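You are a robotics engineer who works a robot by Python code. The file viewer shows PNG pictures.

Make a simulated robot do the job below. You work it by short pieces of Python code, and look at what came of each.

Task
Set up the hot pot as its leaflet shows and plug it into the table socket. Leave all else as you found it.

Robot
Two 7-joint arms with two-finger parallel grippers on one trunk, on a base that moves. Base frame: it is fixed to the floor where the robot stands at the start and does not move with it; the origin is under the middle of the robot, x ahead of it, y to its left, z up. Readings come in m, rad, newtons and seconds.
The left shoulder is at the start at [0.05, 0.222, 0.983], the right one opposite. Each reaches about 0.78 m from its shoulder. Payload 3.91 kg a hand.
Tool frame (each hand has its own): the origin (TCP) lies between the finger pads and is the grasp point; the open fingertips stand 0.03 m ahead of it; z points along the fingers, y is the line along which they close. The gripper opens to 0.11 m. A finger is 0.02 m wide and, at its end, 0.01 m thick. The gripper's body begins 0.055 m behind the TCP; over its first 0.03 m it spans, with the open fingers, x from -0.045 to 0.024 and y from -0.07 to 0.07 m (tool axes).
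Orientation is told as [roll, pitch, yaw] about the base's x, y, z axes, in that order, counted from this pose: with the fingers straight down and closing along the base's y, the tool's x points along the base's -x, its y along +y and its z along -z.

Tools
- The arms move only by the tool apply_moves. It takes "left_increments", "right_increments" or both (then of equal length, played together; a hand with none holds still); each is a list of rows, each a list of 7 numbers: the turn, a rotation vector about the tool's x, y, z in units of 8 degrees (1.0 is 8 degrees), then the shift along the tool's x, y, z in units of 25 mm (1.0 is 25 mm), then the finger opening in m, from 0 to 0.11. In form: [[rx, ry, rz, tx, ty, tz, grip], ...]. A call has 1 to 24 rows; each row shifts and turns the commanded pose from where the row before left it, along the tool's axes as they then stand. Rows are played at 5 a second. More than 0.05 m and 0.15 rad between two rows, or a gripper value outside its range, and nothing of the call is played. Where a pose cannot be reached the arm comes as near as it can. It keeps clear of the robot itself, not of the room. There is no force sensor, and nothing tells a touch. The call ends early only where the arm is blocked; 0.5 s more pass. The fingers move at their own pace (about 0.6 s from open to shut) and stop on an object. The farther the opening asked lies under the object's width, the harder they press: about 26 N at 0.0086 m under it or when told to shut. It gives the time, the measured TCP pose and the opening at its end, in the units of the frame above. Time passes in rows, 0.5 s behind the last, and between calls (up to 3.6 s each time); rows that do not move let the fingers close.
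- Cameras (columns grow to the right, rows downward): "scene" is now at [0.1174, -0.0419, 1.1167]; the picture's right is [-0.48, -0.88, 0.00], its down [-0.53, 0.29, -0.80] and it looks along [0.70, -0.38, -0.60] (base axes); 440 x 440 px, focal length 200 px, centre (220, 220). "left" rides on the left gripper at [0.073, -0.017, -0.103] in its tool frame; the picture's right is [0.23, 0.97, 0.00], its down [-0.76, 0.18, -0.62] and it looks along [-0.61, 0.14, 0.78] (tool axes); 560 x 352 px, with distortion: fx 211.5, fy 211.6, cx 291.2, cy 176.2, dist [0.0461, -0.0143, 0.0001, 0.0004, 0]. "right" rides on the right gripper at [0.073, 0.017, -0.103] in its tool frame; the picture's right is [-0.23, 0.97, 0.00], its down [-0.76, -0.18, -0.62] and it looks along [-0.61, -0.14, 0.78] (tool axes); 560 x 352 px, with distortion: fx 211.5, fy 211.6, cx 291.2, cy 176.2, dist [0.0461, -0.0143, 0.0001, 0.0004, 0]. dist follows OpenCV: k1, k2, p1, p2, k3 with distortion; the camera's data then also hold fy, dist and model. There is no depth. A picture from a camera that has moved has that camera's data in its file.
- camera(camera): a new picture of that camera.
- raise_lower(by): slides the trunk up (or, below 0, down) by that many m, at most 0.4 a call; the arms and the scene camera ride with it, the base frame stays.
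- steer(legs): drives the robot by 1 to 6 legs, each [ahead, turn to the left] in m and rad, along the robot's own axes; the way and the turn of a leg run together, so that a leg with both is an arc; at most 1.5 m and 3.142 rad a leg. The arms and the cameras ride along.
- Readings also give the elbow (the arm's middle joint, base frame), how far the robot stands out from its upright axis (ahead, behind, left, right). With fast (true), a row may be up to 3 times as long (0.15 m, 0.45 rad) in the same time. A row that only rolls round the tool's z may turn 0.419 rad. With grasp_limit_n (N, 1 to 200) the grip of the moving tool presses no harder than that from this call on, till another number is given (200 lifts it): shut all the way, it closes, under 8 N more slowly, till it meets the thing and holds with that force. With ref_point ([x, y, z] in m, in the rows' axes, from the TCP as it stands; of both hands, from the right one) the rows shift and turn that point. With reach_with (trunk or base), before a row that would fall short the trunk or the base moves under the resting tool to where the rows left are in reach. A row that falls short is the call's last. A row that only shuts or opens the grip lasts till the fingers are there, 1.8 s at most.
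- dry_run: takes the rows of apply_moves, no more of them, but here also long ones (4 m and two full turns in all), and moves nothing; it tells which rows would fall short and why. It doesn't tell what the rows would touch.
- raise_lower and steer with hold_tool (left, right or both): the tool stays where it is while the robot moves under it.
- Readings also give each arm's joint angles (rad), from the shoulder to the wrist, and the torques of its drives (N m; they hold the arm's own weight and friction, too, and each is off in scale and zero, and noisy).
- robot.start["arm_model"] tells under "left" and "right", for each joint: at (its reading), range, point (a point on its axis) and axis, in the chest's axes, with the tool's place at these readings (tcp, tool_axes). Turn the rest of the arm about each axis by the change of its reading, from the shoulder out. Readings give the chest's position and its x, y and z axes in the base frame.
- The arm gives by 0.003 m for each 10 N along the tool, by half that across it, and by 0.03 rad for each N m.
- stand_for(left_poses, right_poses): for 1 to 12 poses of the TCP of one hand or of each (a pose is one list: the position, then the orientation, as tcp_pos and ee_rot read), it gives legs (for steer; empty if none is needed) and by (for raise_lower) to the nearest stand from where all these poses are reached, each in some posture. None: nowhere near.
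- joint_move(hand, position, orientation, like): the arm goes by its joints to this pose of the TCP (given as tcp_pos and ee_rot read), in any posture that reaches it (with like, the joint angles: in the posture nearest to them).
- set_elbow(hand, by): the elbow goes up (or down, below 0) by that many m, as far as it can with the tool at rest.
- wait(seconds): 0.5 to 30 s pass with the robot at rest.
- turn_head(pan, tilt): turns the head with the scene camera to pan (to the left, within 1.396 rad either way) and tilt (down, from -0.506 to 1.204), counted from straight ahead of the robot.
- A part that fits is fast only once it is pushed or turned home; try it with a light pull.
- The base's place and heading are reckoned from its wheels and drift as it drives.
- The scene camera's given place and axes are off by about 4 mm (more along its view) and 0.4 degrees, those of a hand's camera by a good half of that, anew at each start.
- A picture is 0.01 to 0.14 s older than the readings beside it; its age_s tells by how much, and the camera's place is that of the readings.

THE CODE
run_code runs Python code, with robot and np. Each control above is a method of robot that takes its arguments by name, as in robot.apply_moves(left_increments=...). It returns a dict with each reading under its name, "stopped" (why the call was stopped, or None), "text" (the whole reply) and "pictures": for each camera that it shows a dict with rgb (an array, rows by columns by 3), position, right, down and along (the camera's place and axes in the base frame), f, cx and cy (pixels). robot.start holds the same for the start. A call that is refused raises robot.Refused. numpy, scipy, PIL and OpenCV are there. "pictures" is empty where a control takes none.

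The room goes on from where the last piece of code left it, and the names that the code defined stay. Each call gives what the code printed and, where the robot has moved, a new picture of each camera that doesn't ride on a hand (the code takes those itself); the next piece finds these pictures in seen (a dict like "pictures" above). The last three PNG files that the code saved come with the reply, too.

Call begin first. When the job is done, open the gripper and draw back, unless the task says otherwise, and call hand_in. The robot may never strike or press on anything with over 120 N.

Request:
begin()

```text
The code runs in /workdir/runs/start0.
t: 0.0
left_tcp_pos: [0.3988, -0.0593, 1.0486]
left_ee_rot: [-0.001, 0.0, 0.001]
left_gripper_width: 0.1098
left_joint angles: [2.002, -0.059, -1.241, 1.122, 1.859, -2.011, 1.319]
left_joint torques: [12.98, 3.43, 3.35, -1.64, 0.18, -0.07, -0.04]
left_elbow: [0.3139, 0.1868, 1.1133]
right_tcp_pos: [0.352, -0.3926, 1.01]
right_ee_rot: [0.001, -0.001, 0.0]
right_gripper_width: 0.1099
right_joint angles: [-0.026, 2.199, 0.271, 1.738, 2.231, -1.66, 0.295]
right_joint torques: [6.46, 7.48, 4.59, -2.8, 0.0, 0.03, -0.03]
right_elbow: [0.0755, -0.4619, 1.1602]
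trunk travel left (down, up): [-0.225, 0.257]
robot x, y, heading: [0.0012, -0.0023, -0.003]
stands out: [0.444, 0.293, 0.293, 0.53]
chest position: [-0.0002, -0.0005, 0.9828]
chest axes: [[1.0, 0.0, 0.0], [0.0, 1.0, 0.0], [0.0, 0.0, 1.0]]
head pan, tilt: [-0.496, 0.644]
at 0 s; pictures: scene
```

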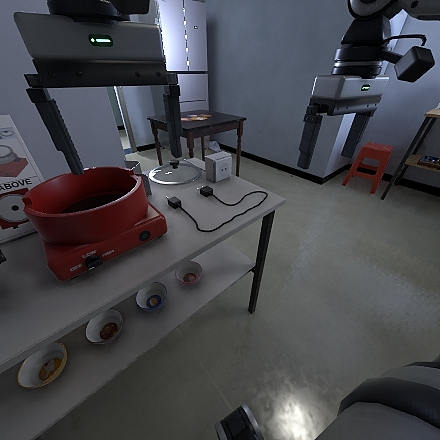

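```python
import numpy as np, cv2, json
from PIL import Image
print(robot.start.keys())
print(robot.start['arm_model'])
def save(p,name,s=1):
    im=Image.fromarray(np.asarray(p['rgb']).astype(np.uint8))
    if s!=1: im=im.resize((int(im.width*s),int(im.height*s)),Image.LANCZOS)
    im.save(name)
r=robot.camera(camera='left'); print(r.keys()); pl=r['pictures']['left']; save(pl,'l.png',2)
print({k:v for k,v in pl.items() if k!='rgb'})
r=robot.camera(camera='right'); pr=r['pictures']['right']; save(pr,'r.png',2)
save(robot.start['pictures']['scene'],'s.png',2.5)
```

```text
dict_keys(['stopped', 'text', 't', 'left_tcp_pos', 'left_ee_rot', 'left_gripper_width', 'left_joint angles', 'left_joint torques', 'left_elbow', 'right_tcp_pos', 'right_ee_rot', 'right_gripper_width', 'right_joint angles', 'right_joint torques', 'right_elbow', 'trunk travel left (down, up)', 'robot x, y, heading', 'stands out', 'chest position', 'chest axes', 'head pan, tilt', 'pictures', 'arm_model'])
{'left': {'at': [2.00102, -0.05952, -1.24041, 1.1219, 1.8593, -2.0101, 1.31982], 'range': [[-1.15192, 2.96706], [-0.40143, 2.56563], [-2.56563, 2.56563], [0.03491, 2.51327], [-2.86234, 2.86234], [-2.00713, 2.00713], [-3.00197, 3.00197]], 'point': [[0.05, 0.1578, 0.0], [0.05, 0.2222, 0.0], [0.131, 0.2169, 0.0372], [0.3163, 0.1856, 0.1293], [0.355, 0.112, 0.1737], [0.3992, -0.0597, 0.2569], [0.3992, -0.0597, 0.2019]], 'axis': [[0.0, -1.0, 0.0], [-0.4171, 0.0, 0.9089], [-0.9073, 0.0595, -0.4163], [0.377, -0.3238, -0.8678], [-0.2257, 0.8765, -0.4252], [-0.9684, -0.2493, 0.0002], [0.0002, -0.0001, 1.0]], 'slides': [False, False, False, False, False, False, False], 'tcp': [0.3992, -0.0597, 0.0669], 'tool_axes': [[-1.0, -0.001, 0.0002], [-0.001, 1.0, 0.0001], [-0.0002, 0.0001, -1.0]]}, 'right': {'at': [-0.02653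, 2.19859, 0.27035, 1.73905, 2.23053, -1.66033, 0.29566], 'range': [[-1.15192, 2.96706], [-0.40143, 2.56563], [-2.56563, 2.56563], [0.03491, 2.51327], [-2.86234, 2.86234], [-2.00713, 2.00713], [-3.00197, 3.00197]], 'point': [[0.05, -0.1578, 0.0], [0.05, -0.2222, 0.0], [0.0514, -0.2945, 0.0524], [0.074, -0.46, 0.1785], [0.1654, -0.4487, 0.199], [0.352, -0.3918, 0.2165], [0.352, -0.3919, 0.1615]], 'axis': [[0.0, -1.0, 0.0], [-0.9996, 0.0, 0.0266], [0.0156, -0.8094, 0.5871], [-0.2462, 0.566, 0.7868], [0.9528, 0.2901, 0.0895], [0.2913, -0.9566, 0.0002], [0.0002, -0.0002, -1.0]], 'slides': [False, False, False, False, False, False, False], 'tcp': [0.352, -0.3919, 0.0265], 'tool_axes': [[-1.0, 0.0, -0.0002], [0.0, 1.0, -0.0002], [0.0002, -0.0002, -1.0]]}}
dict_keys(['stopped', 'text', 'taken', 'pictures'])
{'position': array([ 0.3265, -0.0762,  1.1529]), 'right': array([-0.2286,  0.9735, -0.001 ]), 'down': array([0.761 , 0.1793, 0.6235]), 'along': array([ 0.6072,  0.1419, -0.7818]), 'f': 211.5, 'cx': 291.2, 'cy': 176.2, 'fy': 211.6, 'dist': array([ 0.0461, -0.0143,  0.0001,  0.0004,  0.    ]), 'model': 'radial', 'age_s': 0.042}
at 0 s; pictures: l.png, r.png, s.png
```

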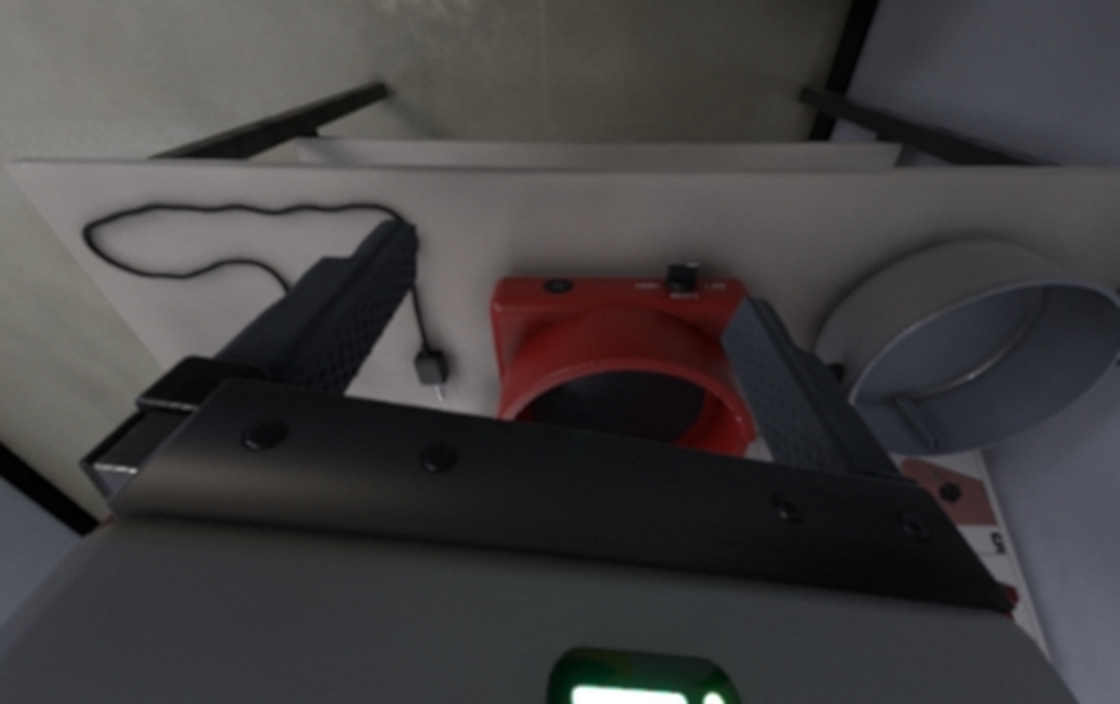

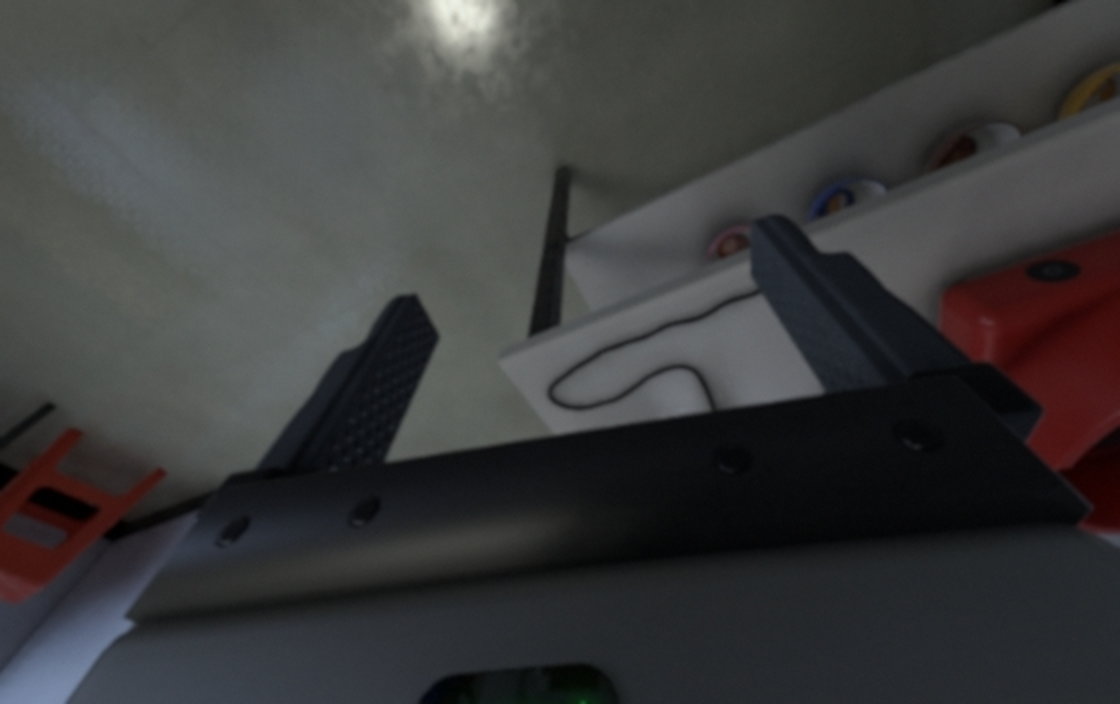

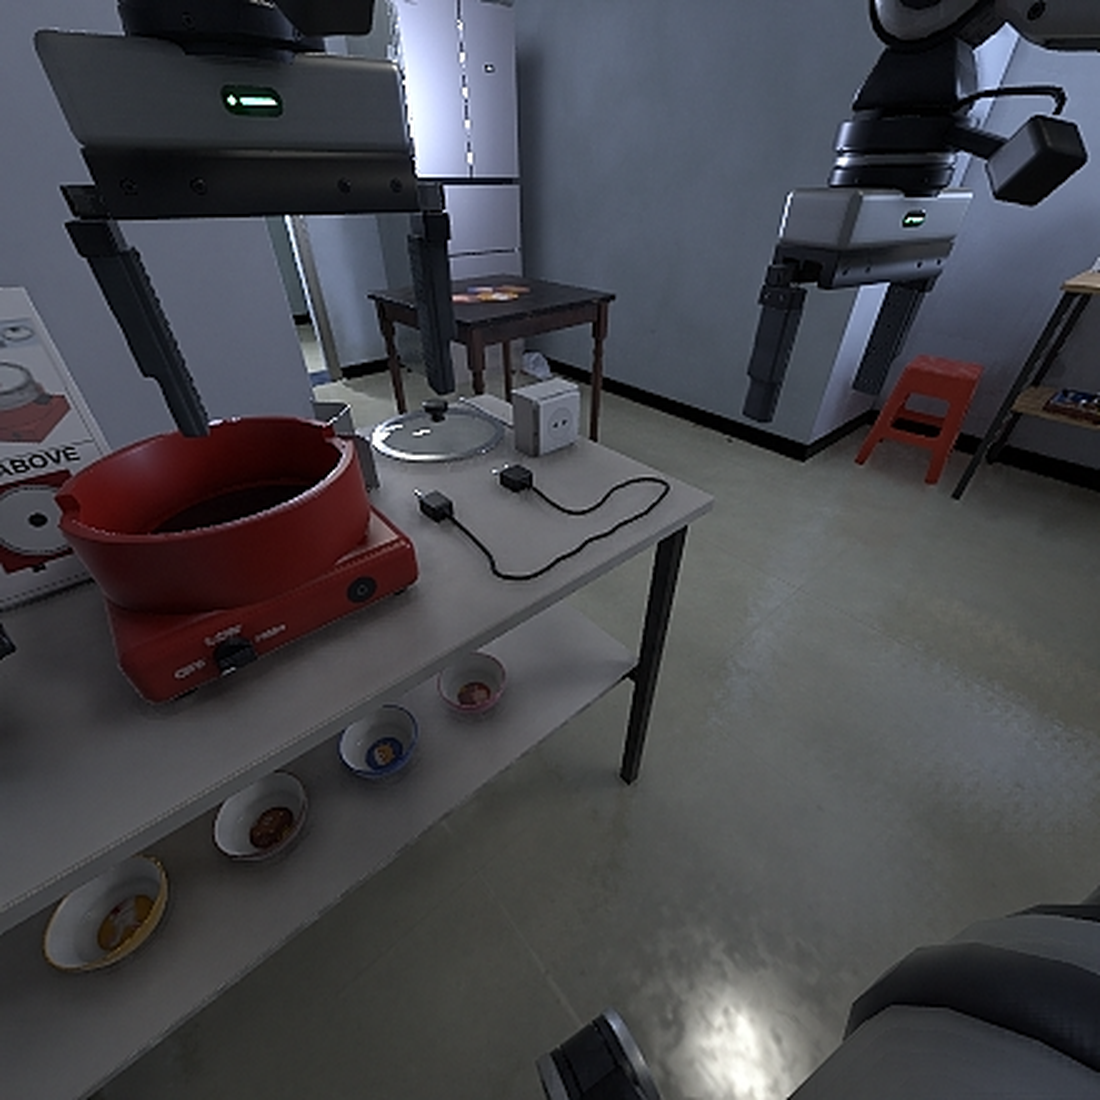

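```python
r=robot.turn_head(pan=0.35,tilt=0.5); print(r['text'])
p=r['pictures'].get('scene') or robot.camera(camera='scene')['pictures']['scene']
save(p,'s.png',2.5); print({k:v for k,v in p.items() if k!='rgb'})
```

```text
t: 1.6
left_tcp_pos: [0.3988, -0.0593, 1.0486]
left_ee_rot: [-0.001, 0.0, 0.001]
left_gripper_width: 0.1098
left_joint angles: [2.002, -0.059, -1.241, 1.122, 1.859, -2.011, 1.319]
left_joint torques: [12.81, 3.94, 3.32, -1.2, 0.09, -0.06, -0.03]
left_elbow: [0.3139, 0.1868, 1.1133]
right_tcp_pos: [0.352, -0.3926, 1.01]
right_ee_rot: [0.001, -0.001, 0.0]
right_gripper_width: 0.1099
right_joint angles: [-0.026, 2.199, 0.271, 1.738, 2.231, -1.66, 0.295]
right_joint torques: [6.77, 7.57, 4.72, -2.69, 0.02, 0.0, -0.07]
right_elbow: [0.0755, -0.4619, 1.1602]
trunk travel left (down, up): [-0.225, 0.257]
robot x, y, heading: [0.0012, -0.0023, -0.003]
stands out: [0.444, 0.293, 0.293, 0.53]
chest position: [-0.0002, -0.0005, 0.9828]
chest axes: [[1.0, 0.0, 0.0], [0.0, 1.0, 0.0], [0.0, 0.0, 1.0]]
head pan, tilt: [0.351, 0.497]
{'position': array([0.1265, 0.0316, 1.1299]), 'right': array([ 0.3432, -0.9392,  0.    ]), 'down': array([-0.4482, -0.1638, -0.8788]), 'along': array([ 0.8254,  0.3016, -0.4772]), 'f': 199.8, 'cx': 220.0, 'cy': 220.0, 'age_s': 0.043}
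at 2 s; pictures: scene, s.png
```

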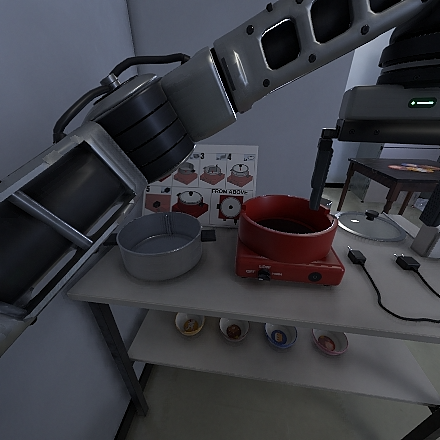

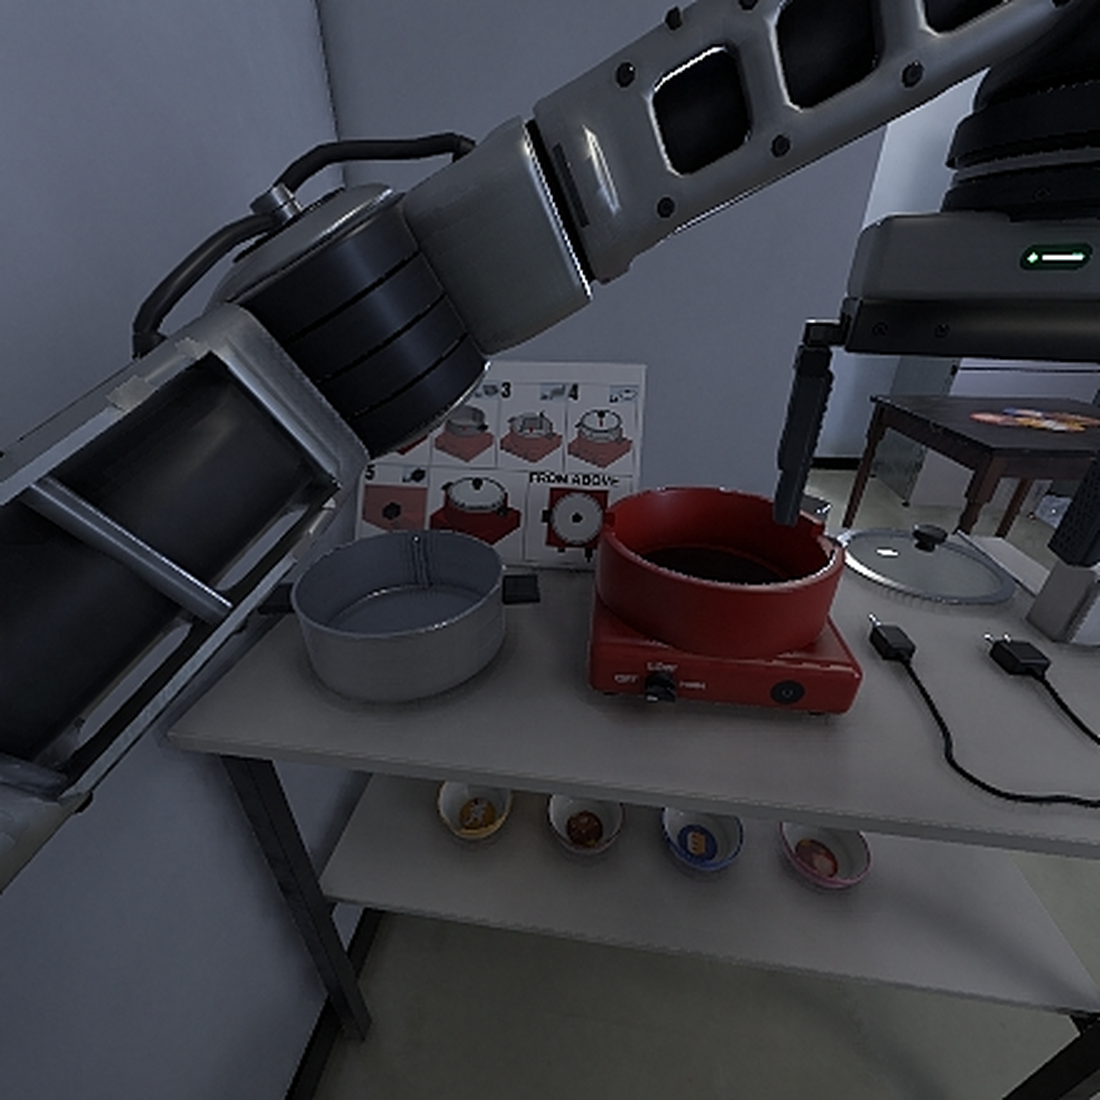

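```python
from scipy.spatial.transform import Rotation as Rot
import pickle
R0=np.diag([-1.,1.,-1.])
def rpy2R(rpy): return Rot.from_euler('xyz',rpy).as_matrix()@R0
def R2rpy(R): return Rot.from_matrix(R@R0.T).as_euler('xyz')
P={}
P['l0']=pl;P['r0']=pr;P['s0']=robot.start['pictures']['scene'];P['s1']=p
def ray(p,u,v):
    K=np.array([[p['f'],0,p['cx']],[0,p.get('fy',p['f']),p['cy']],[0,0,1.]])
    if 'dist' in p:
        x,y=cv2.undistortPoints(np.array([[[u,v]]],float),K,np.array(p['dist'],float))[0,0]
    else:
        x,y=(u-p['cx'])/p['f'],(v-p['cy'])/p['f']
    d=x*np.array(p['right'])+y*np.array(p['down'])+np.array(p['along'])
    return np.array(p['position']),d/np.linalg.norm(d)
def proj(p,X):
    X=np.atleast_2d(X)-np.array(p['position'])
    c=np.stack([X@np.array(p['right']),X@np.array(p['down']),X@np.array(p['along'])],1)
    x=c[:,0]/c[:,2];y=c[:,1]/c[:,2]
    if 'dist' in p:
        k1,k2,p1,p2,k3=p['dist'];r2=x*x+y*y
        s=1+k1*r2+k2*r2**2+k3*r2**3
        x,y=x*s+2*p1*x*y+p2*(r2+2*x*x), y*s+p1*(r2+2*y*y)+2*p2*x*y
    return np.stack([p['f']*x+p['cx'],p.get('fy',p['f'])*y+p['cy']],1)
def onz(p,u,v,z):
    o,d=ray(p,u,v); return o+d*(z-o[2])/d[2]
def onplane(p,u,v,p0,n):
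    o,d=ray(p,u,v); return o+d*((np.array(p0)-o)@n)/(d@n)
def tri(obs):
    A=np.zeros((3,3));b=np.zeros(3);rs=[]
    for p,u,v in obs:
        if isinstance(p,str): p=P[p]
        o,d=ray(p,u,v);M=np.eye(3)-np.outer(d,d);A+=M;b+=M@o;rs.append((o,M))
    X=np.linalg.solve(A,b)
    return X,[round(float(np.linalg.norm(M@(X-o))),4) for o,M in rs]
np.set_printoptions(precision=4,suppress=True)
# table front right corner
print('corner',tri([('s0',712/2.5,497/2.5),('l0',8/2,161/2),('r0',500/2,357/2)]))
print('inlet',tri([('s0',362/2.5,589/2.5),('s1',787/2.5,692/2.5),('l0',557/2,286/2),('r0',1052/2,271/2)]))
print('plug1',tri([('s0',436/2.5,505/2.5),('s1',892/2.5,640/2.5),('l0',430/2,368/2)]))
```

```text
corner (array([ 0.5394, -0.5272,  0.7587]), [0.0019, 0.0027, 0.0011])
inlet (array([ 0.5227, -0.0542,  0.7998]), [0.0025, 0.0038, 0.0045, 0.0029])
plug1 (array([ 0.6942, -0.1807,  0.7622]), [0.001, 0.0025, 0.0019])
at 2 s; pictures: none, as the robot has not moved
```

```python
zt=0.755
for n,(k,u,v) in dict(FL=('s1',168/2.5,735/2.5),FR=('s0',712/2.5,497/2.5),e1=('l0',560,84),e2=('l0',280,84),leafBR=('s1',590/2.5,570/2.5),leafB=('s1',500/2.5,566/2.5),BR=('s0',480/2.5,397/2.5),sock=('s0',540/2.5,457/2.5),plug2=('s0',515/2.5,480/2.5),potfront=('s1',400/2.5,702/2.5),lid=('s0',435/2.5,440/2.5)).items():
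    print(n,onz(P[k],u,v,zt))
print('lidknob',tri([('s0',435/2.5,406/2.5),('s1',930/2.5,533/2.5)]))
print('pot handle',tri([('l0',838/2,372/2),('s1',522/2.5,588/2.5)]))
im=Image.fromarray(P['s1']['rgb']).crop((135,135,275,240)).resize((1120,840),Image.BICUBIC); im.save('c.png')
```

```text
FL [0.3119 0.4796 0.755 ]
FR [ 0.541  -0.5296  0.755 ]
e1 [0.3295 0.4028 0.755 ]
e2 [ 0.4364 -0.0712  0.755 ]
leafBR [0.7374 0.1924 0.755 ]
leafB [0.7027 0.3212 0.755 ]
BR [ 1.0632 -0.3921  0.755 ]
sock [ 0.7659 -0.3748  0.755 ]
plug2 [ 0.7167 -0.3074  0.755 ]
potfront [0.4215 0.3004 0.755 ]
lid [ 0.9079 -0.247   0.755 ]
lidknob (array([ 0.8885, -0.2501,  0.8205]), [0.0, 0.0])
pot handle (array([0.5254, 0.2099, 0.8522]), [0.0036, 0.0036])
at 2 s; pictures: c.png
```

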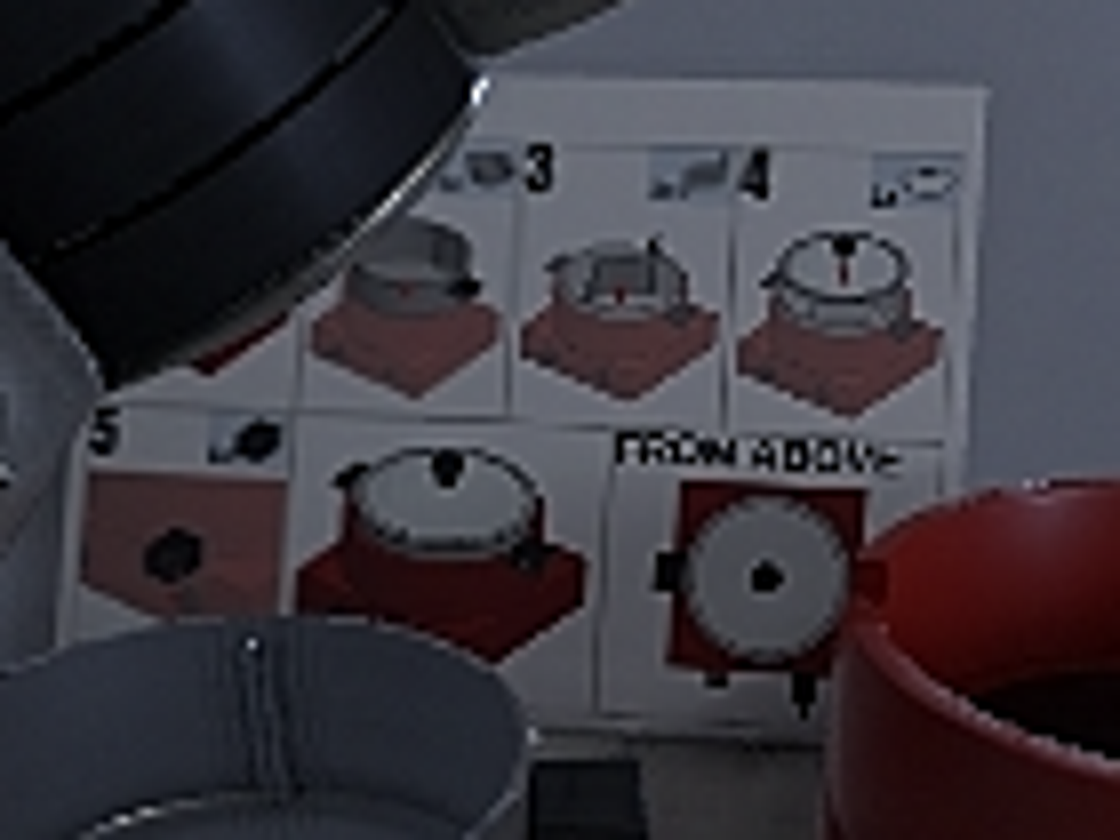

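```python
S={'last':robot.start}
G={'left':0.11,'right':0.11}
def upd(r):
    if 'left_tcp_pos' in r: S['last']=r
    return r
upd(r)
def pose(h):
    r=S['last']; return np.array(r[h+'_tcp_pos']),rpy2R(r[h+'_ee_rot'])
def mkrows(p0,Ra,p1,Rb,g,step=0.03,rstep=0.12,n=None):
    rv=Rot.from_matrix(Ra.T@Rb).as_rotvec()
    if n is None: n=max(1,int(np.ceil(max(np.linalg.norm(p1-p0)/step,np.linalg.norm(rv)/rstep))))
    rows=[];Rc=Ra.copy()
    for i in range(n):
        t=Rc.T@((p1-p0)/n)
        rows.append(list(rv/n/np.radians(8))+list(t/0.025)+[g])
        Rc=Rc@Rot.from_rotvec(rv/n).as_matrix()
    return [[float(x) for x in r] for r in rows]
def st(h=None):
    r=S['last']
    for k in ([h] if h else ['left','right']):
        print(k,'pos',np.array(r[k+'_tcp_pos']),'rpy',np.degrees(r[k+'_ee_rot']).round(1),'w',r[k+'_gripper_width'],'q',r[k+'_joint angles'],'tq',r[k+'_joint torques'],'elb',r[k+'_elbow'])
    print('t',r['t'],'stopped',r['stopped'],'chest',r['chest position'],'base',r['robot x, y, heading'])
def play(h,rows,**kw):
    for i in range(0,len(rows),24):
        r=upd(robot.apply_moves(**{h+'_increments':rows[i:i+24]},**kw))
        if r['stopped']: print('STOPPED',r['stopped']);break
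    return r
def dry(h,p1,Rb):
    p0,Ra=pose(h); rows=mkrows(p0,Ra,np.array(p1,float),Rb,G[h],n=12)
    r=robot.dry_run(**{h+'_increments':rows}); return r
def go(h,p1=None,Rb=None,g=None,step=0.03,rstep=0.12,**kw):
    p0,Ra=pose(h)
    if g is not None: G[h]=g
    p1=p0 if p1 is None else np.array(p1,float); Rb=Ra if Rb is None else Rb
    r=play(h,mkrows(p0,Ra,p1,Rb,G[h],step,rstep),**kw)
    p,R=pose(h)
    print('go',h,'pos',p,'err mm',((p-p1)*1000).round(1),'roterr deg',np.degrees(Rot.from_matrix(R@Rb.T).as_rotvec()).round(1),'w',r[h+'_gripper_width'])
    return r
def D(r,p,y): return rpy2R(np.radians([r,p,y]))
def snap(cam,key,s=2,flip=None,gamma=0.7):
    p=robot.camera(camera=cam)['pictures'][cam]; P[key]=p
    show(key,s,gamma=gamma); return p
def show(key,s=2,box=None,name=None,gamma=0.7,rot=False,pts=None):
    a=np.asarray(P[key]['rgb']).astype(float)/255
    im=Image.fromarray((255*a**gamma).astype(np.uint8))
    x0,y0=0,0
    if box: im=im.crop(box); x0,y0=box[:2]
    im=im.resize((int(im.width*s),int(im.height*s)),Image.BICUBIC)
    if pts is not None:
        b=np.array(im)
        for u,v in proj(P[key],pts):
            if abs(u)<5000 and abs(v)<5000: cv2.circle(b,(int(round((u+0.5-x0)*s-0.5)),int(round((v+0.5-y0)*s-0.5))),1,(0,255,0),-1)
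        im=Image.fromarray(b)
    if rot: im=im.rotate(180)
    im.save((name or key)+'.png')
print(dry('left',[0.55,0.28,1.03],D(0,-50,13))['text'])
```

```text
every row is in reach
at 2 s; pictures: scene
```

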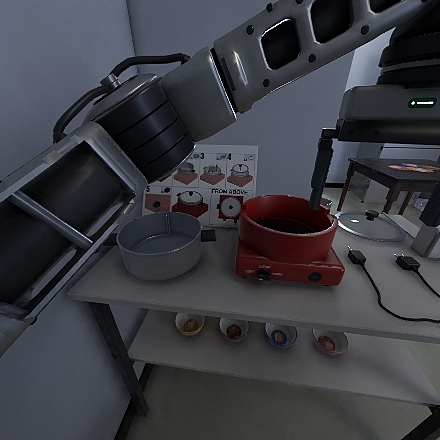

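```python
go('left',[0.55,0.28,1.03],D(0,-50,13)); st()
snap('left','l1'); show('l1',2,rot=True)
```

```text
STOPPED stopped in row 13 (left hand): the arm was blocked; the commanded pose is now the measured one
go left pos [0.5321 0.2322 1.0352] err mm [-17.9 -47.8   5.2] roterr deg [-0.5  6.5 -1.8] w 0.1098
left pos [0.5321 0.2322 1.0352] rpy [  1.1 -43.5  10.4] w 0.1098 q [2.133, 0.826, -1.66, 1.77, 1.318, -1.494, 1.112] tq [10.52, 2.27, 4.68, -2.04, -0.44, 0.22, 0.06] elb [0.2342, 0.4271, 1.0981]
right pos [ 0.3525 -0.392   1.0079] rpy [ 0.2 -0.1  0. ] w 0.1099 q [-0.026, 2.197, 0.271, 1.74, 2.231, -1.66, 0.297] tq [6.76, 8.15, 4.67, -2.49, 0.03, 0.02, -0.02] elb [0.0755, -0.4619, 1.1602]
t 4.5 stopped stopped in row 13 (left hand): the arm was blocked; the commanded pose is now the measured one chest [0.001, -0.0008, 0.9838] base [0.0013, -0.0023, -0.003]
at 4 s; pictures: scene, l1.png
```

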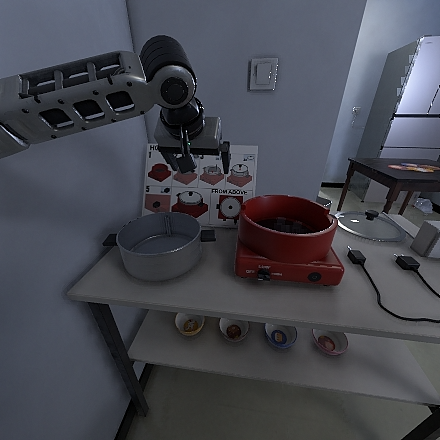

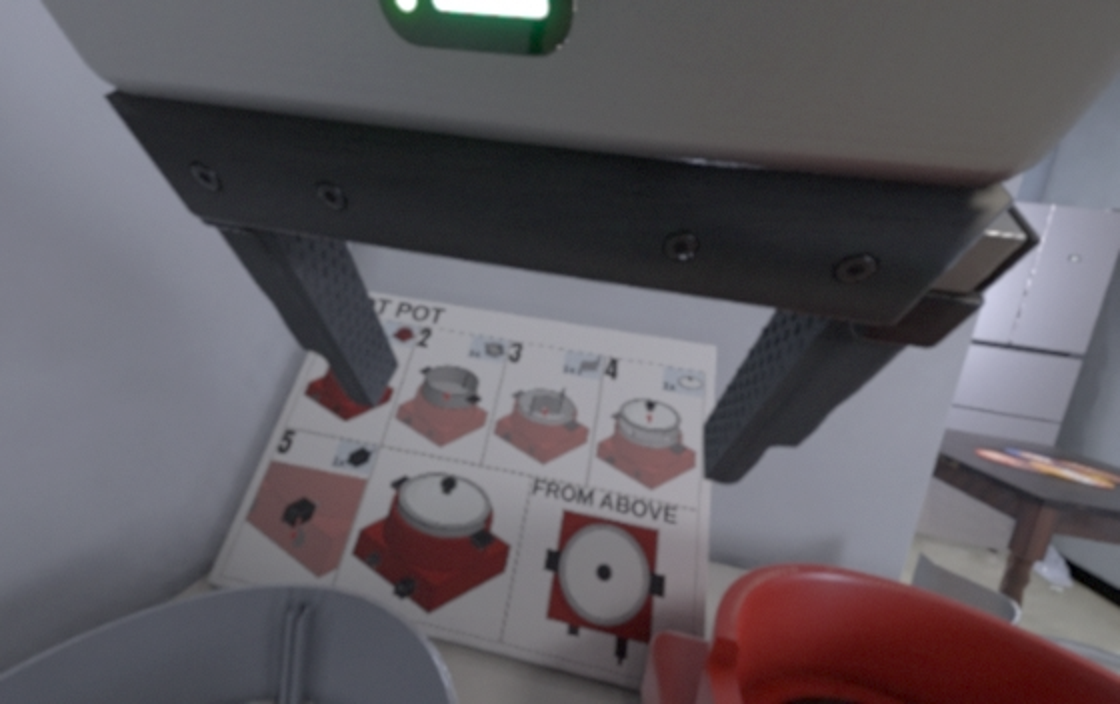

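```python
th=np.radians(12.8);U=np.array([np.cos(th),np.sin(th),0]);V=np.array([-np.sin(th),np.cos(th),0]);Z=np.array([0,0,1.])
for u,v in [(388,912),(306,1098)]:
    X=onz(P['s1'],u/2.5,v/2.5,0);print(X,X@U,X@V)
for u,v in [(850,0),(810,138)]:
    X=onz(P['l0'],u/2,v/2,0);print(X,X@U,X@V)
print('elbow',np.array(S['last']['left_elbow'])@V)
robot.turn_head(pan=1.2,tilt=0.3); snap('scene','s2',2)
show('l1',4,box=(195,0,465,220),rot=True,name='c')
```

```text
[0.5213 0.526  0.    ] 0.6248782387922 0.39745043509104827
[0.2567 0.4868 0.    ] 0.358132280868024 0.4178554277581879
[0.1951 0.456  0.    ] 0.2912338544474982 0.40147565163290294
[0.4415 0.5214 0.    ] 0.546040825116548 0.4105966472023185
elbow 0.3645996310814268
at 6 s; pictures: scene, s2.png, c.png
```

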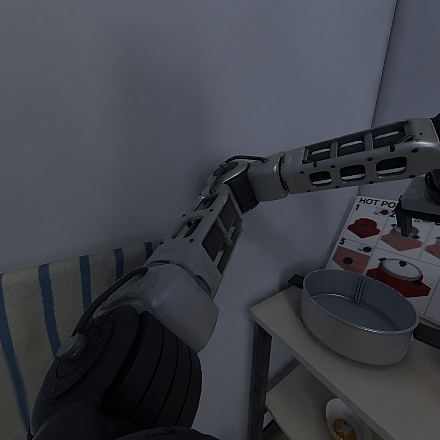

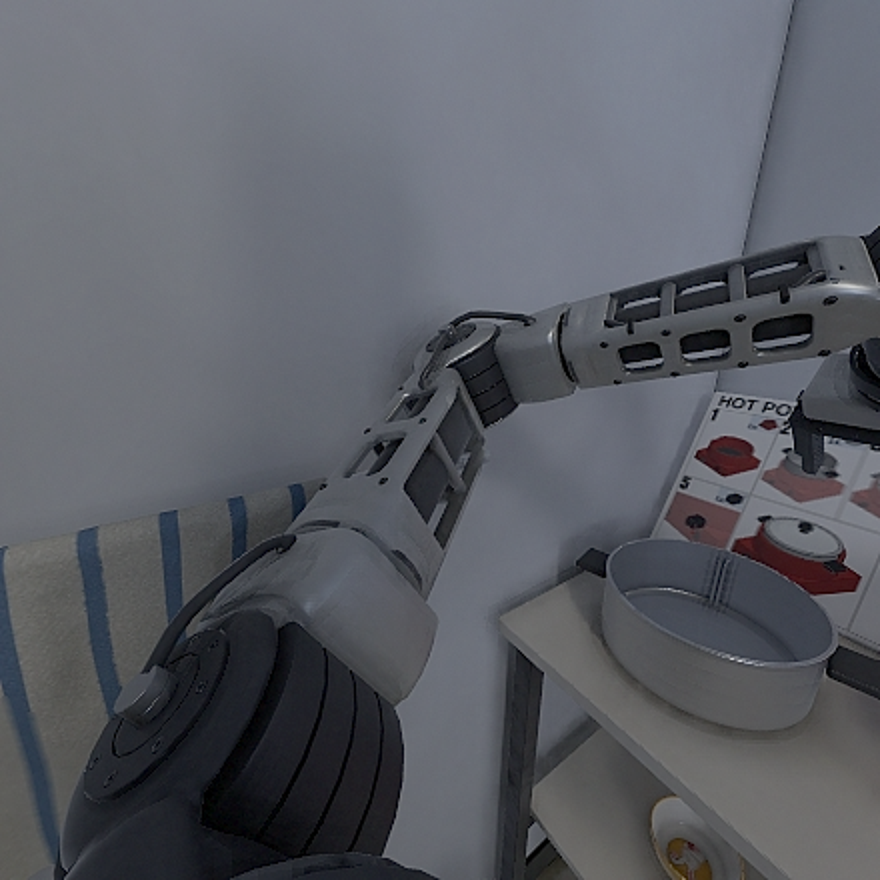

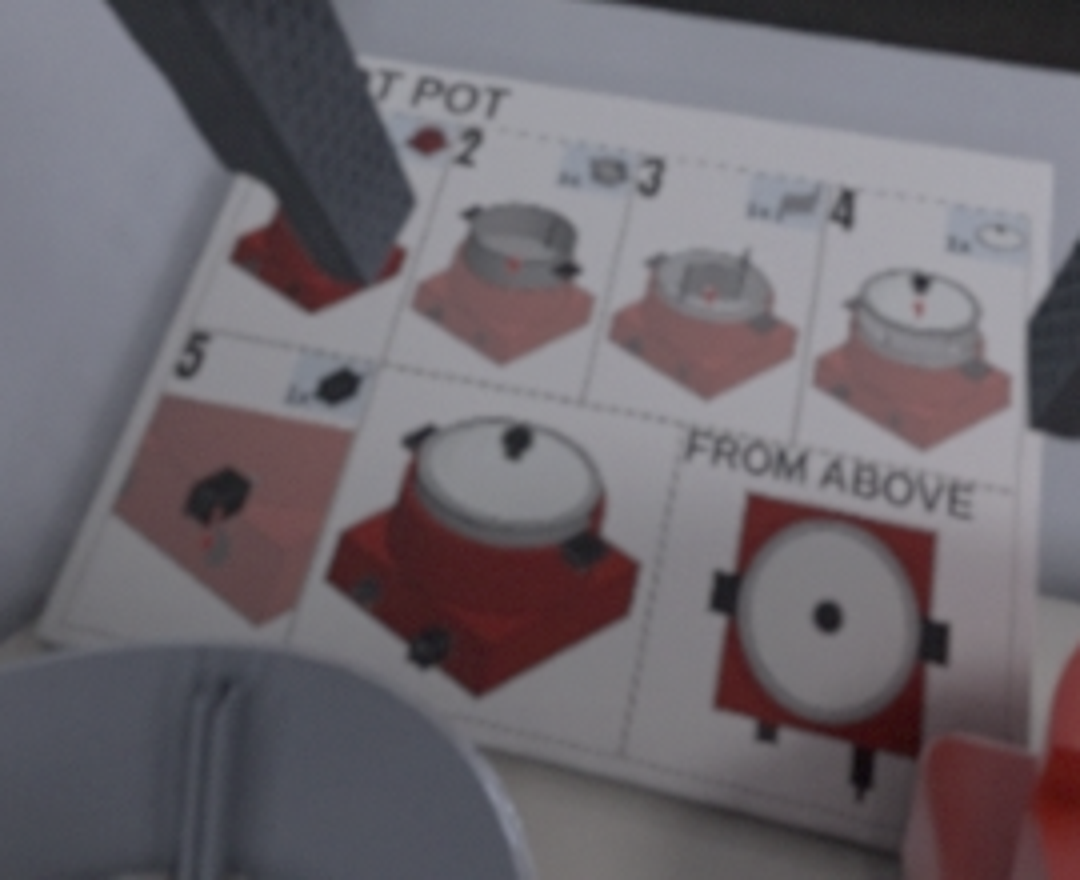

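```python
go('left',[0.50,0.15,1.05],D(0,-35,8),step=0.02); st('left')
r=upd(robot.set_elbow(hand='left',by=0.06)); st('left'); print(np.array(r['left_elbow'])@V); print(r['text'][:300])
```

```text
go left pos [0.4987 0.1515 1.0511] err mm [-1.3  1.5  1.1] roterr deg [-0.1  0.1  0.5] w 0.1098
left pos [0.4987 0.1515 1.0511] rpy [ -0.1 -34.8   8.5] w 0.1098 q [2.166, 0.623, -1.59, 1.698, 1.522, -1.62, 1.196] tq [11.75, 0.24, 4.34, -2.22, -0.32, 0.09, 0.0] elb [0.2586, 0.3784, 1.1245]
t 7.4 stopped None chest [0.0014, 0.0007, 0.9841] base [0.0012, -0.0023, -0.003]
left pos [0.4983 0.1519 1.0511] rpy [ -0.1 -34.8   8.4] w 0.1098 q [2.473, 0.567, -2.004, 1.7, 1.752, -1.349, 1.178] tq [10.63, 0.11, 3.62, -3.36, -0.35, 0.21, -0.08] elb [0.2173, 0.3674, 1.1831]
t 8.4 stopped None chest [0.0011, 0.0008, 0.9842] base [0.0012, -0.0023, -0.003]
0.3101273842391537
t: 8.4
left_tcp_pos: [0.4983, 0.1519, 1.0511]
left_ee_rot: [-0.002, -0.608, 0.147]
left_gripper_width: 0.1098
left_joint angles: [2.473, 0.567, -2.004, 1.7, 1.752, -1.349, 1.178]
left_joint torques: [10.63, 0.11, 3.62, -3.36, -0.35, 0.21, -0.08]
left_elbow: [0.2173, 0.3674, 1.1831]
right_tcp_pos: [0
at 8 s; pictures: scene
```

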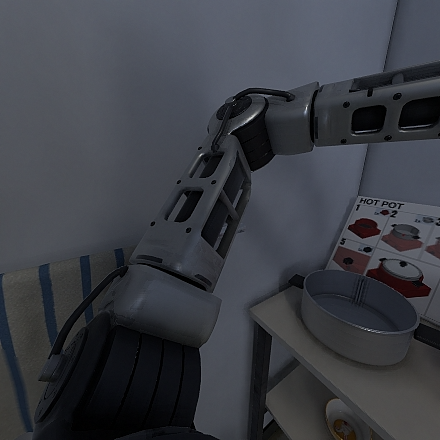

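```python
AM=robot.start['arm_model']
def fk(h,q,chest=None):
    m=AM[h];Rm=np.eye(3);t=np.zeros(3);pts=[];axs=[]
    for i in range(7):
        a=np.array(m['axis'][i]);a=a/np.linalg.norm(a);p=np.array(m['point'][i])
        pts.append(Rm@p+t);axs.append(Rm@a)
        Ri=Rot.from_rotvec(a*(q[i]-m['at'][i])).as_matrix()
        t=t+Rm@(p-Ri@p);Rm=Rm@Ri
    tcp=Rm@np.array(m['tcp'])+t;Rt=Rm@np.array(m['tool_axes']).T
    if chest is None: chest=(np.array(S['last']['chest position']),np.array(S['last']['chest axes']).T)
    c,Rc=chest
    return Rc@tcp+c,Rc@Rt,np.array(pts)@Rc.T+c,np.array(axs)@Rc.T
for h in ['left','right']:
    a=fk(h,S['last'][h+'_joint angles']);print(a[0],pose(h)[0],a[2][3],S['last'][h+'_elbow'],np.degrees(R2rpy(a[1])))
r=dry('left',[0.45,0.1,1.05],D(0,0,13));print({k:v for k,v in r.items() if k!='pictures'})
robot.turn_head(pan=0.0,tilt=0.6)
go('left',[0.50,0.10,1.08],D(0,0,13),step=0.02); st('left'); print(np.array(S['last']['left_elbow'])@V)
snap('left','l2'); show('l2',2,rot=True)
```

```text
[0.5    0.153  1.0518] [0.4983 0.1519 1.0511] [0.2193 0.3675 1.1837] [0.2173, 0.3674, 1.1831] [ -0.1875 -34.9485   8.496 ]
[ 0.353  -0.3907  1.0109] [ 0.352  -0.3915  1.0102] [ 0.075  -0.4592  1.1628] [0.0755, -0.4619, 1.1602] [-0.0051 -0.0686 -0.0091]
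{'stopped': None, 'text': 'every row is in reach', 'every row is in reach': ''}
go left pos [0.4995 0.0987 1.0813] err mm [-0.5 -1.3  1.3] roterr deg [-0.3  0.1 -0.2] w 0.1098
left pos [0.4995 0.0987 1.0813] rpy [-0.3  0.2 12.8] w 0.1098 q [2.274, 0.18, -1.895, 0.869, 2.222, -1.881, 0.902] tq [13.54, 3.0, 2.19, -2.94, 0.07, -0.05, 0.03] elb [0.2804, 0.2596, 1.1698]
t 11.8 stopped None chest [0.0012, 0.001, 0.9846] base [0.0012, -0.0023, -0.003]
0.1910265736452256
at 12 s; pictures: scene, l2.png
```

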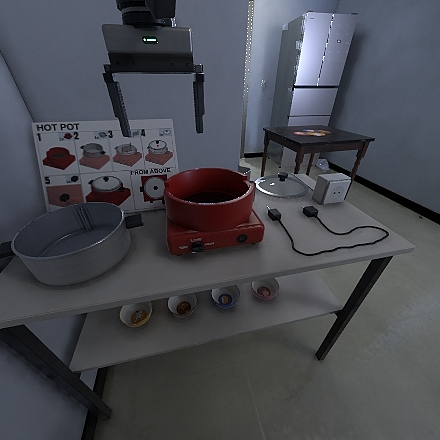

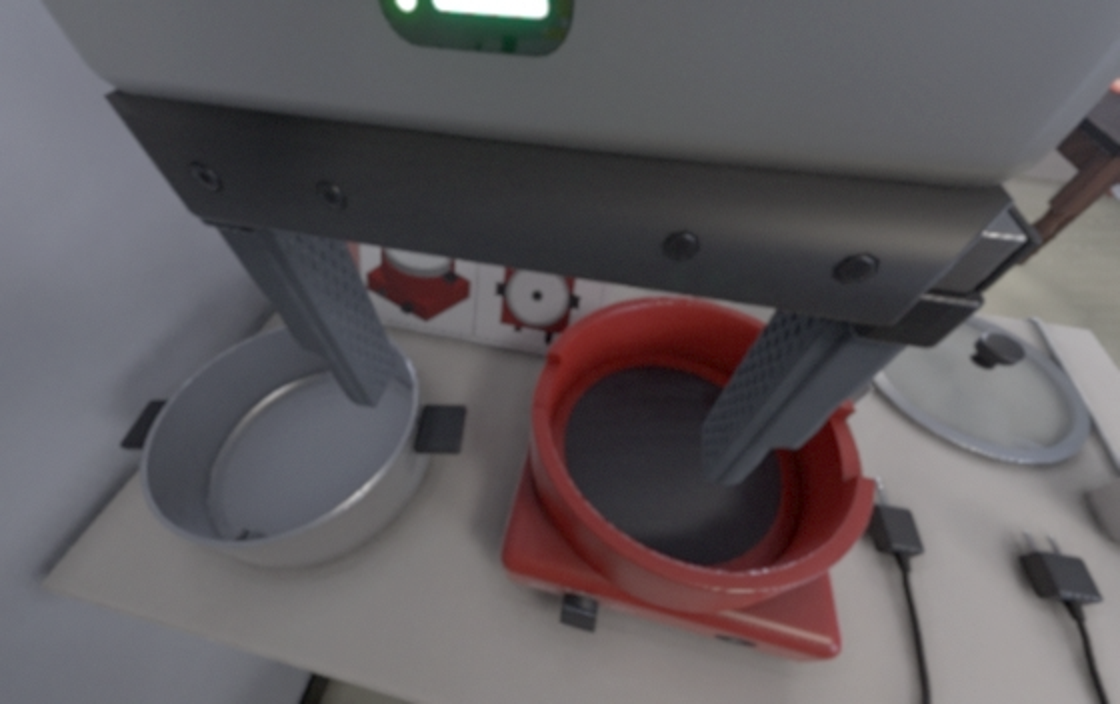

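```python
P['s3']=seen['scene']
print(dry('right',[0.66,-0.27,1.03],D(0,-25,13))['text'])
go('right',[0.66,-0.27,1.03],D(0,-25,13)); st('right')
snap('right','r1'); show('r1',2,rot=True)
show('s3',5,box=(0,110,220,300),name='c')
```

```text
right hand would fall short: row 11, 12 (row 11: joint 1, 2 at its end (1 is at the shoulder); short by 0.024 m and 0.035 rad; another posture of the arm reaches the last pose; with reach_with the robot looks for a place from which the rows are in reach)
go right pos [ 0.6112 -0.2898  1.0259] err mm [-48.8 -19.8  -4.1] roterr deg [-0.7  4.1 -1.9] w 0.1099
right pos [ 0.6112 -0.2898  1.0259] rpy [  0.2 -20.9  11. ] w 0.1099 q [-1.152, 2.559, 1.567, 0.881, 1.658, -1.604, 0.124] tq [16.13, 2.17, 4.23, -0.02, 0.05, 0.48, -0.04] elb [0.2885, -0.3706, 1.0893]
t 14.6 stopped None chest [0.0, -0.0003, 0.9839] base [0.0012, -0.0023, -0.003]
at 15 s; pictures: scene, r1.png, c.png
```

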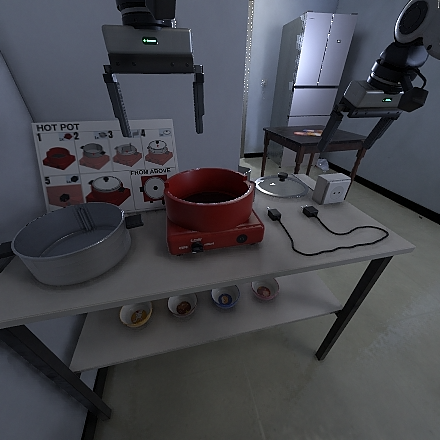

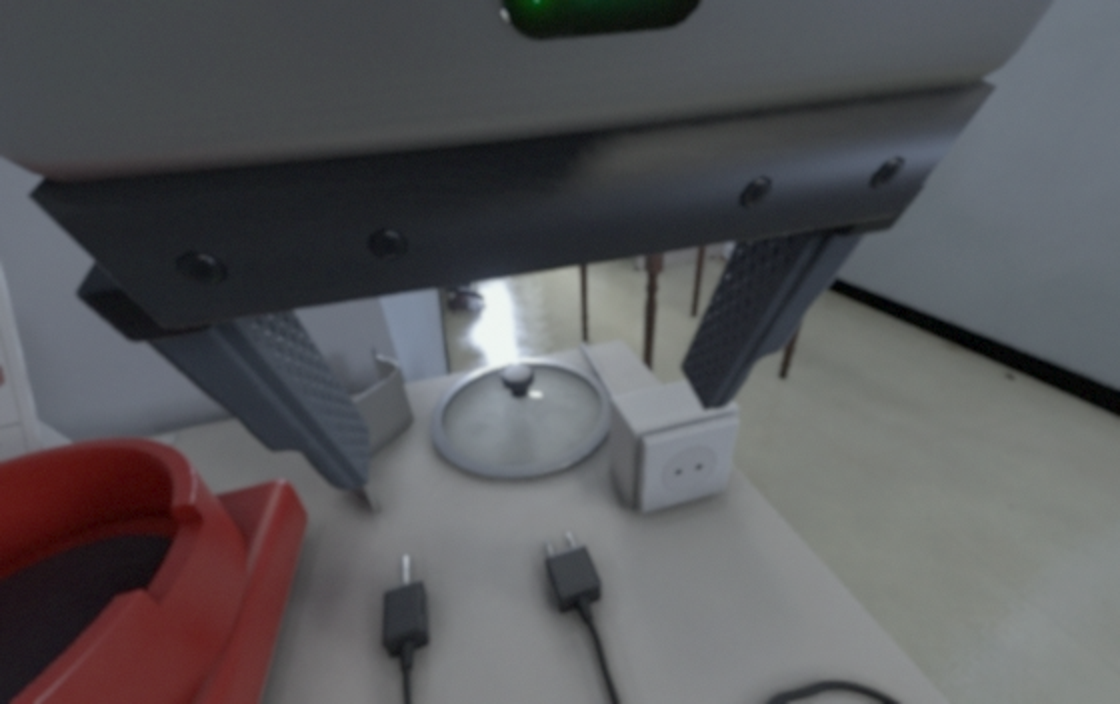

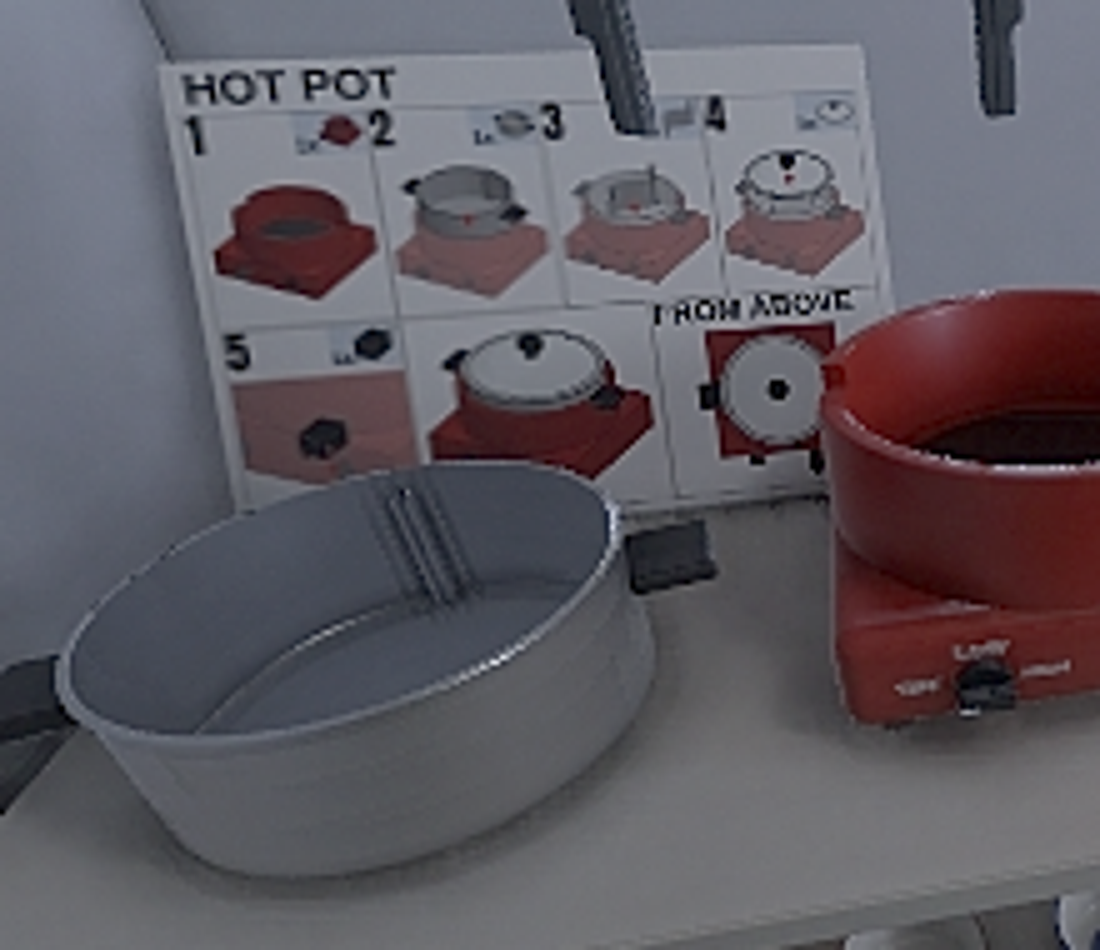

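```python
def show(key,s=2,box=None,name=None,gamma=0.7,rot=False,pts=None,grid=0):
    a=np.asarray(P[key]['rgb']).astype(float)/255
    im=Image.fromarray((255*a**gamma).astype(np.uint8))
    if box is None: box=(0,0,im.width,im.height)
    im=im.crop(box); x0,y0=box[:2]
    im=im.resize((int(im.width*s),int(im.height*s)),Image.BICUBIC)
    b=np.array(im)
    if pts is not None:
        for u,v in proj(P[key],pts):
            if abs(u)<5000 and abs(v)<5000: cv2.circle(b,(int(round((u-x0)*s-0.5)),int(round((v-y0)*s-0.5))),1,(0,255,0),-1)
    im=Image.fromarray(b)
    if rot: im=im.rotate(180)
    im.save((name or key)+'.png'); return im
def R2(key,x,y): return (key,(1120-x)/2,(704-y)/2)
def C(key,x,y,s,x0=0,y0=0): return (key,x/s+x0,y/s+y0)
def uv(X): 
    X=np.array(X); return np.stack([X@U,X@V,X[...,2]],-1)
def xy(u,v,z): return u*U+v*V+z*Z
for n,o in dict(far_outer=[R2('l2',467,406),C('s3',703,520,5,0,110),C('s1',537,574,2.5)],near_outer=[R2('l2',461,450),C('s3',715,565,5,0,110),C('s1',540,596,2.5)],
   lh_far_outer=[R2('l2',151,401),C('s2',592,548,2)],lh_near_outer=[R2('l2',122,445),C('s2',576,562,2)]).items():
    X,e=tri(o);print(n,X,uv(X),e)
def circ(c,r,n=90):
    a=np.linspace(0,2*np.pi,n,endpoint=False); return np.array(c)+r*np.stack([np.cos(a),np.sin(a),0*a],1)
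from scipy.optimize import least_squares
def fitcirc(obs,x0,fixz=None):
    def res(x):
        z=x[2] if fixz is None else fixz
        return [np.linalg.norm(onz(P[k],u,v,z)[:2]-x[:2])-x[3] for k,u,v in obs]
    s=least_squares(res,x0); return s.x,np.abs(s.fun).max()
obs=[C('s3',x,y,5,0,110) for x,y in [(57,685),(110,595),(250,510),(480,461),(617,515),(560,625),(400,708),(200,748)]]+[R2('l2',x,y) for x,y in [(142,470),(165,400),(250,337),(419,400),(385,478),(290,535),(190,535)]]+[C('s1',x,y,2.5) for x,y in [(292,595),(400,530),(505,570),(460,620),(370,640)]]
pot,e=fitcirc(obs,[0.5,0.33,0.85,0.11]);print(pot,e,uv(pot[:3]))
show('l2',4,box=(280,40,520,220),rot=True,pts=circ(pot[:3],pot[3]),name='a')
show('s3',5,box=(0,150,280,300),pts=circ(pot[:3],pot[3]),name='b')
show('l2',4,box=(100,10,330,220),rot=True,name='c')
```

```text
far_outer [0.6    0.2223 0.8206] [0.6344 0.0839 0.8206] [0.0015, 0.0003, 0.0012]
near_outer [0.558  0.2025 0.8198] [0.589  0.0738 0.8198] [0.0017, 0.0006, 0.0013]
lh_far_outer [0.4709 0.4893 0.8262] [0.5676 0.3728 0.8262] [0.0039, 0.0039]
lh_near_outer [0.4303 0.4745 0.8217] [0.5247 0.3674 0.8217] [0.0038, 0.0038]
[0.5186 0.3541 0.8396 0.115 ] 0.007674733064636702 [0.5841 0.2304 0.8396]
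at 15 s; pictures: a.png, b.png, c.png
```

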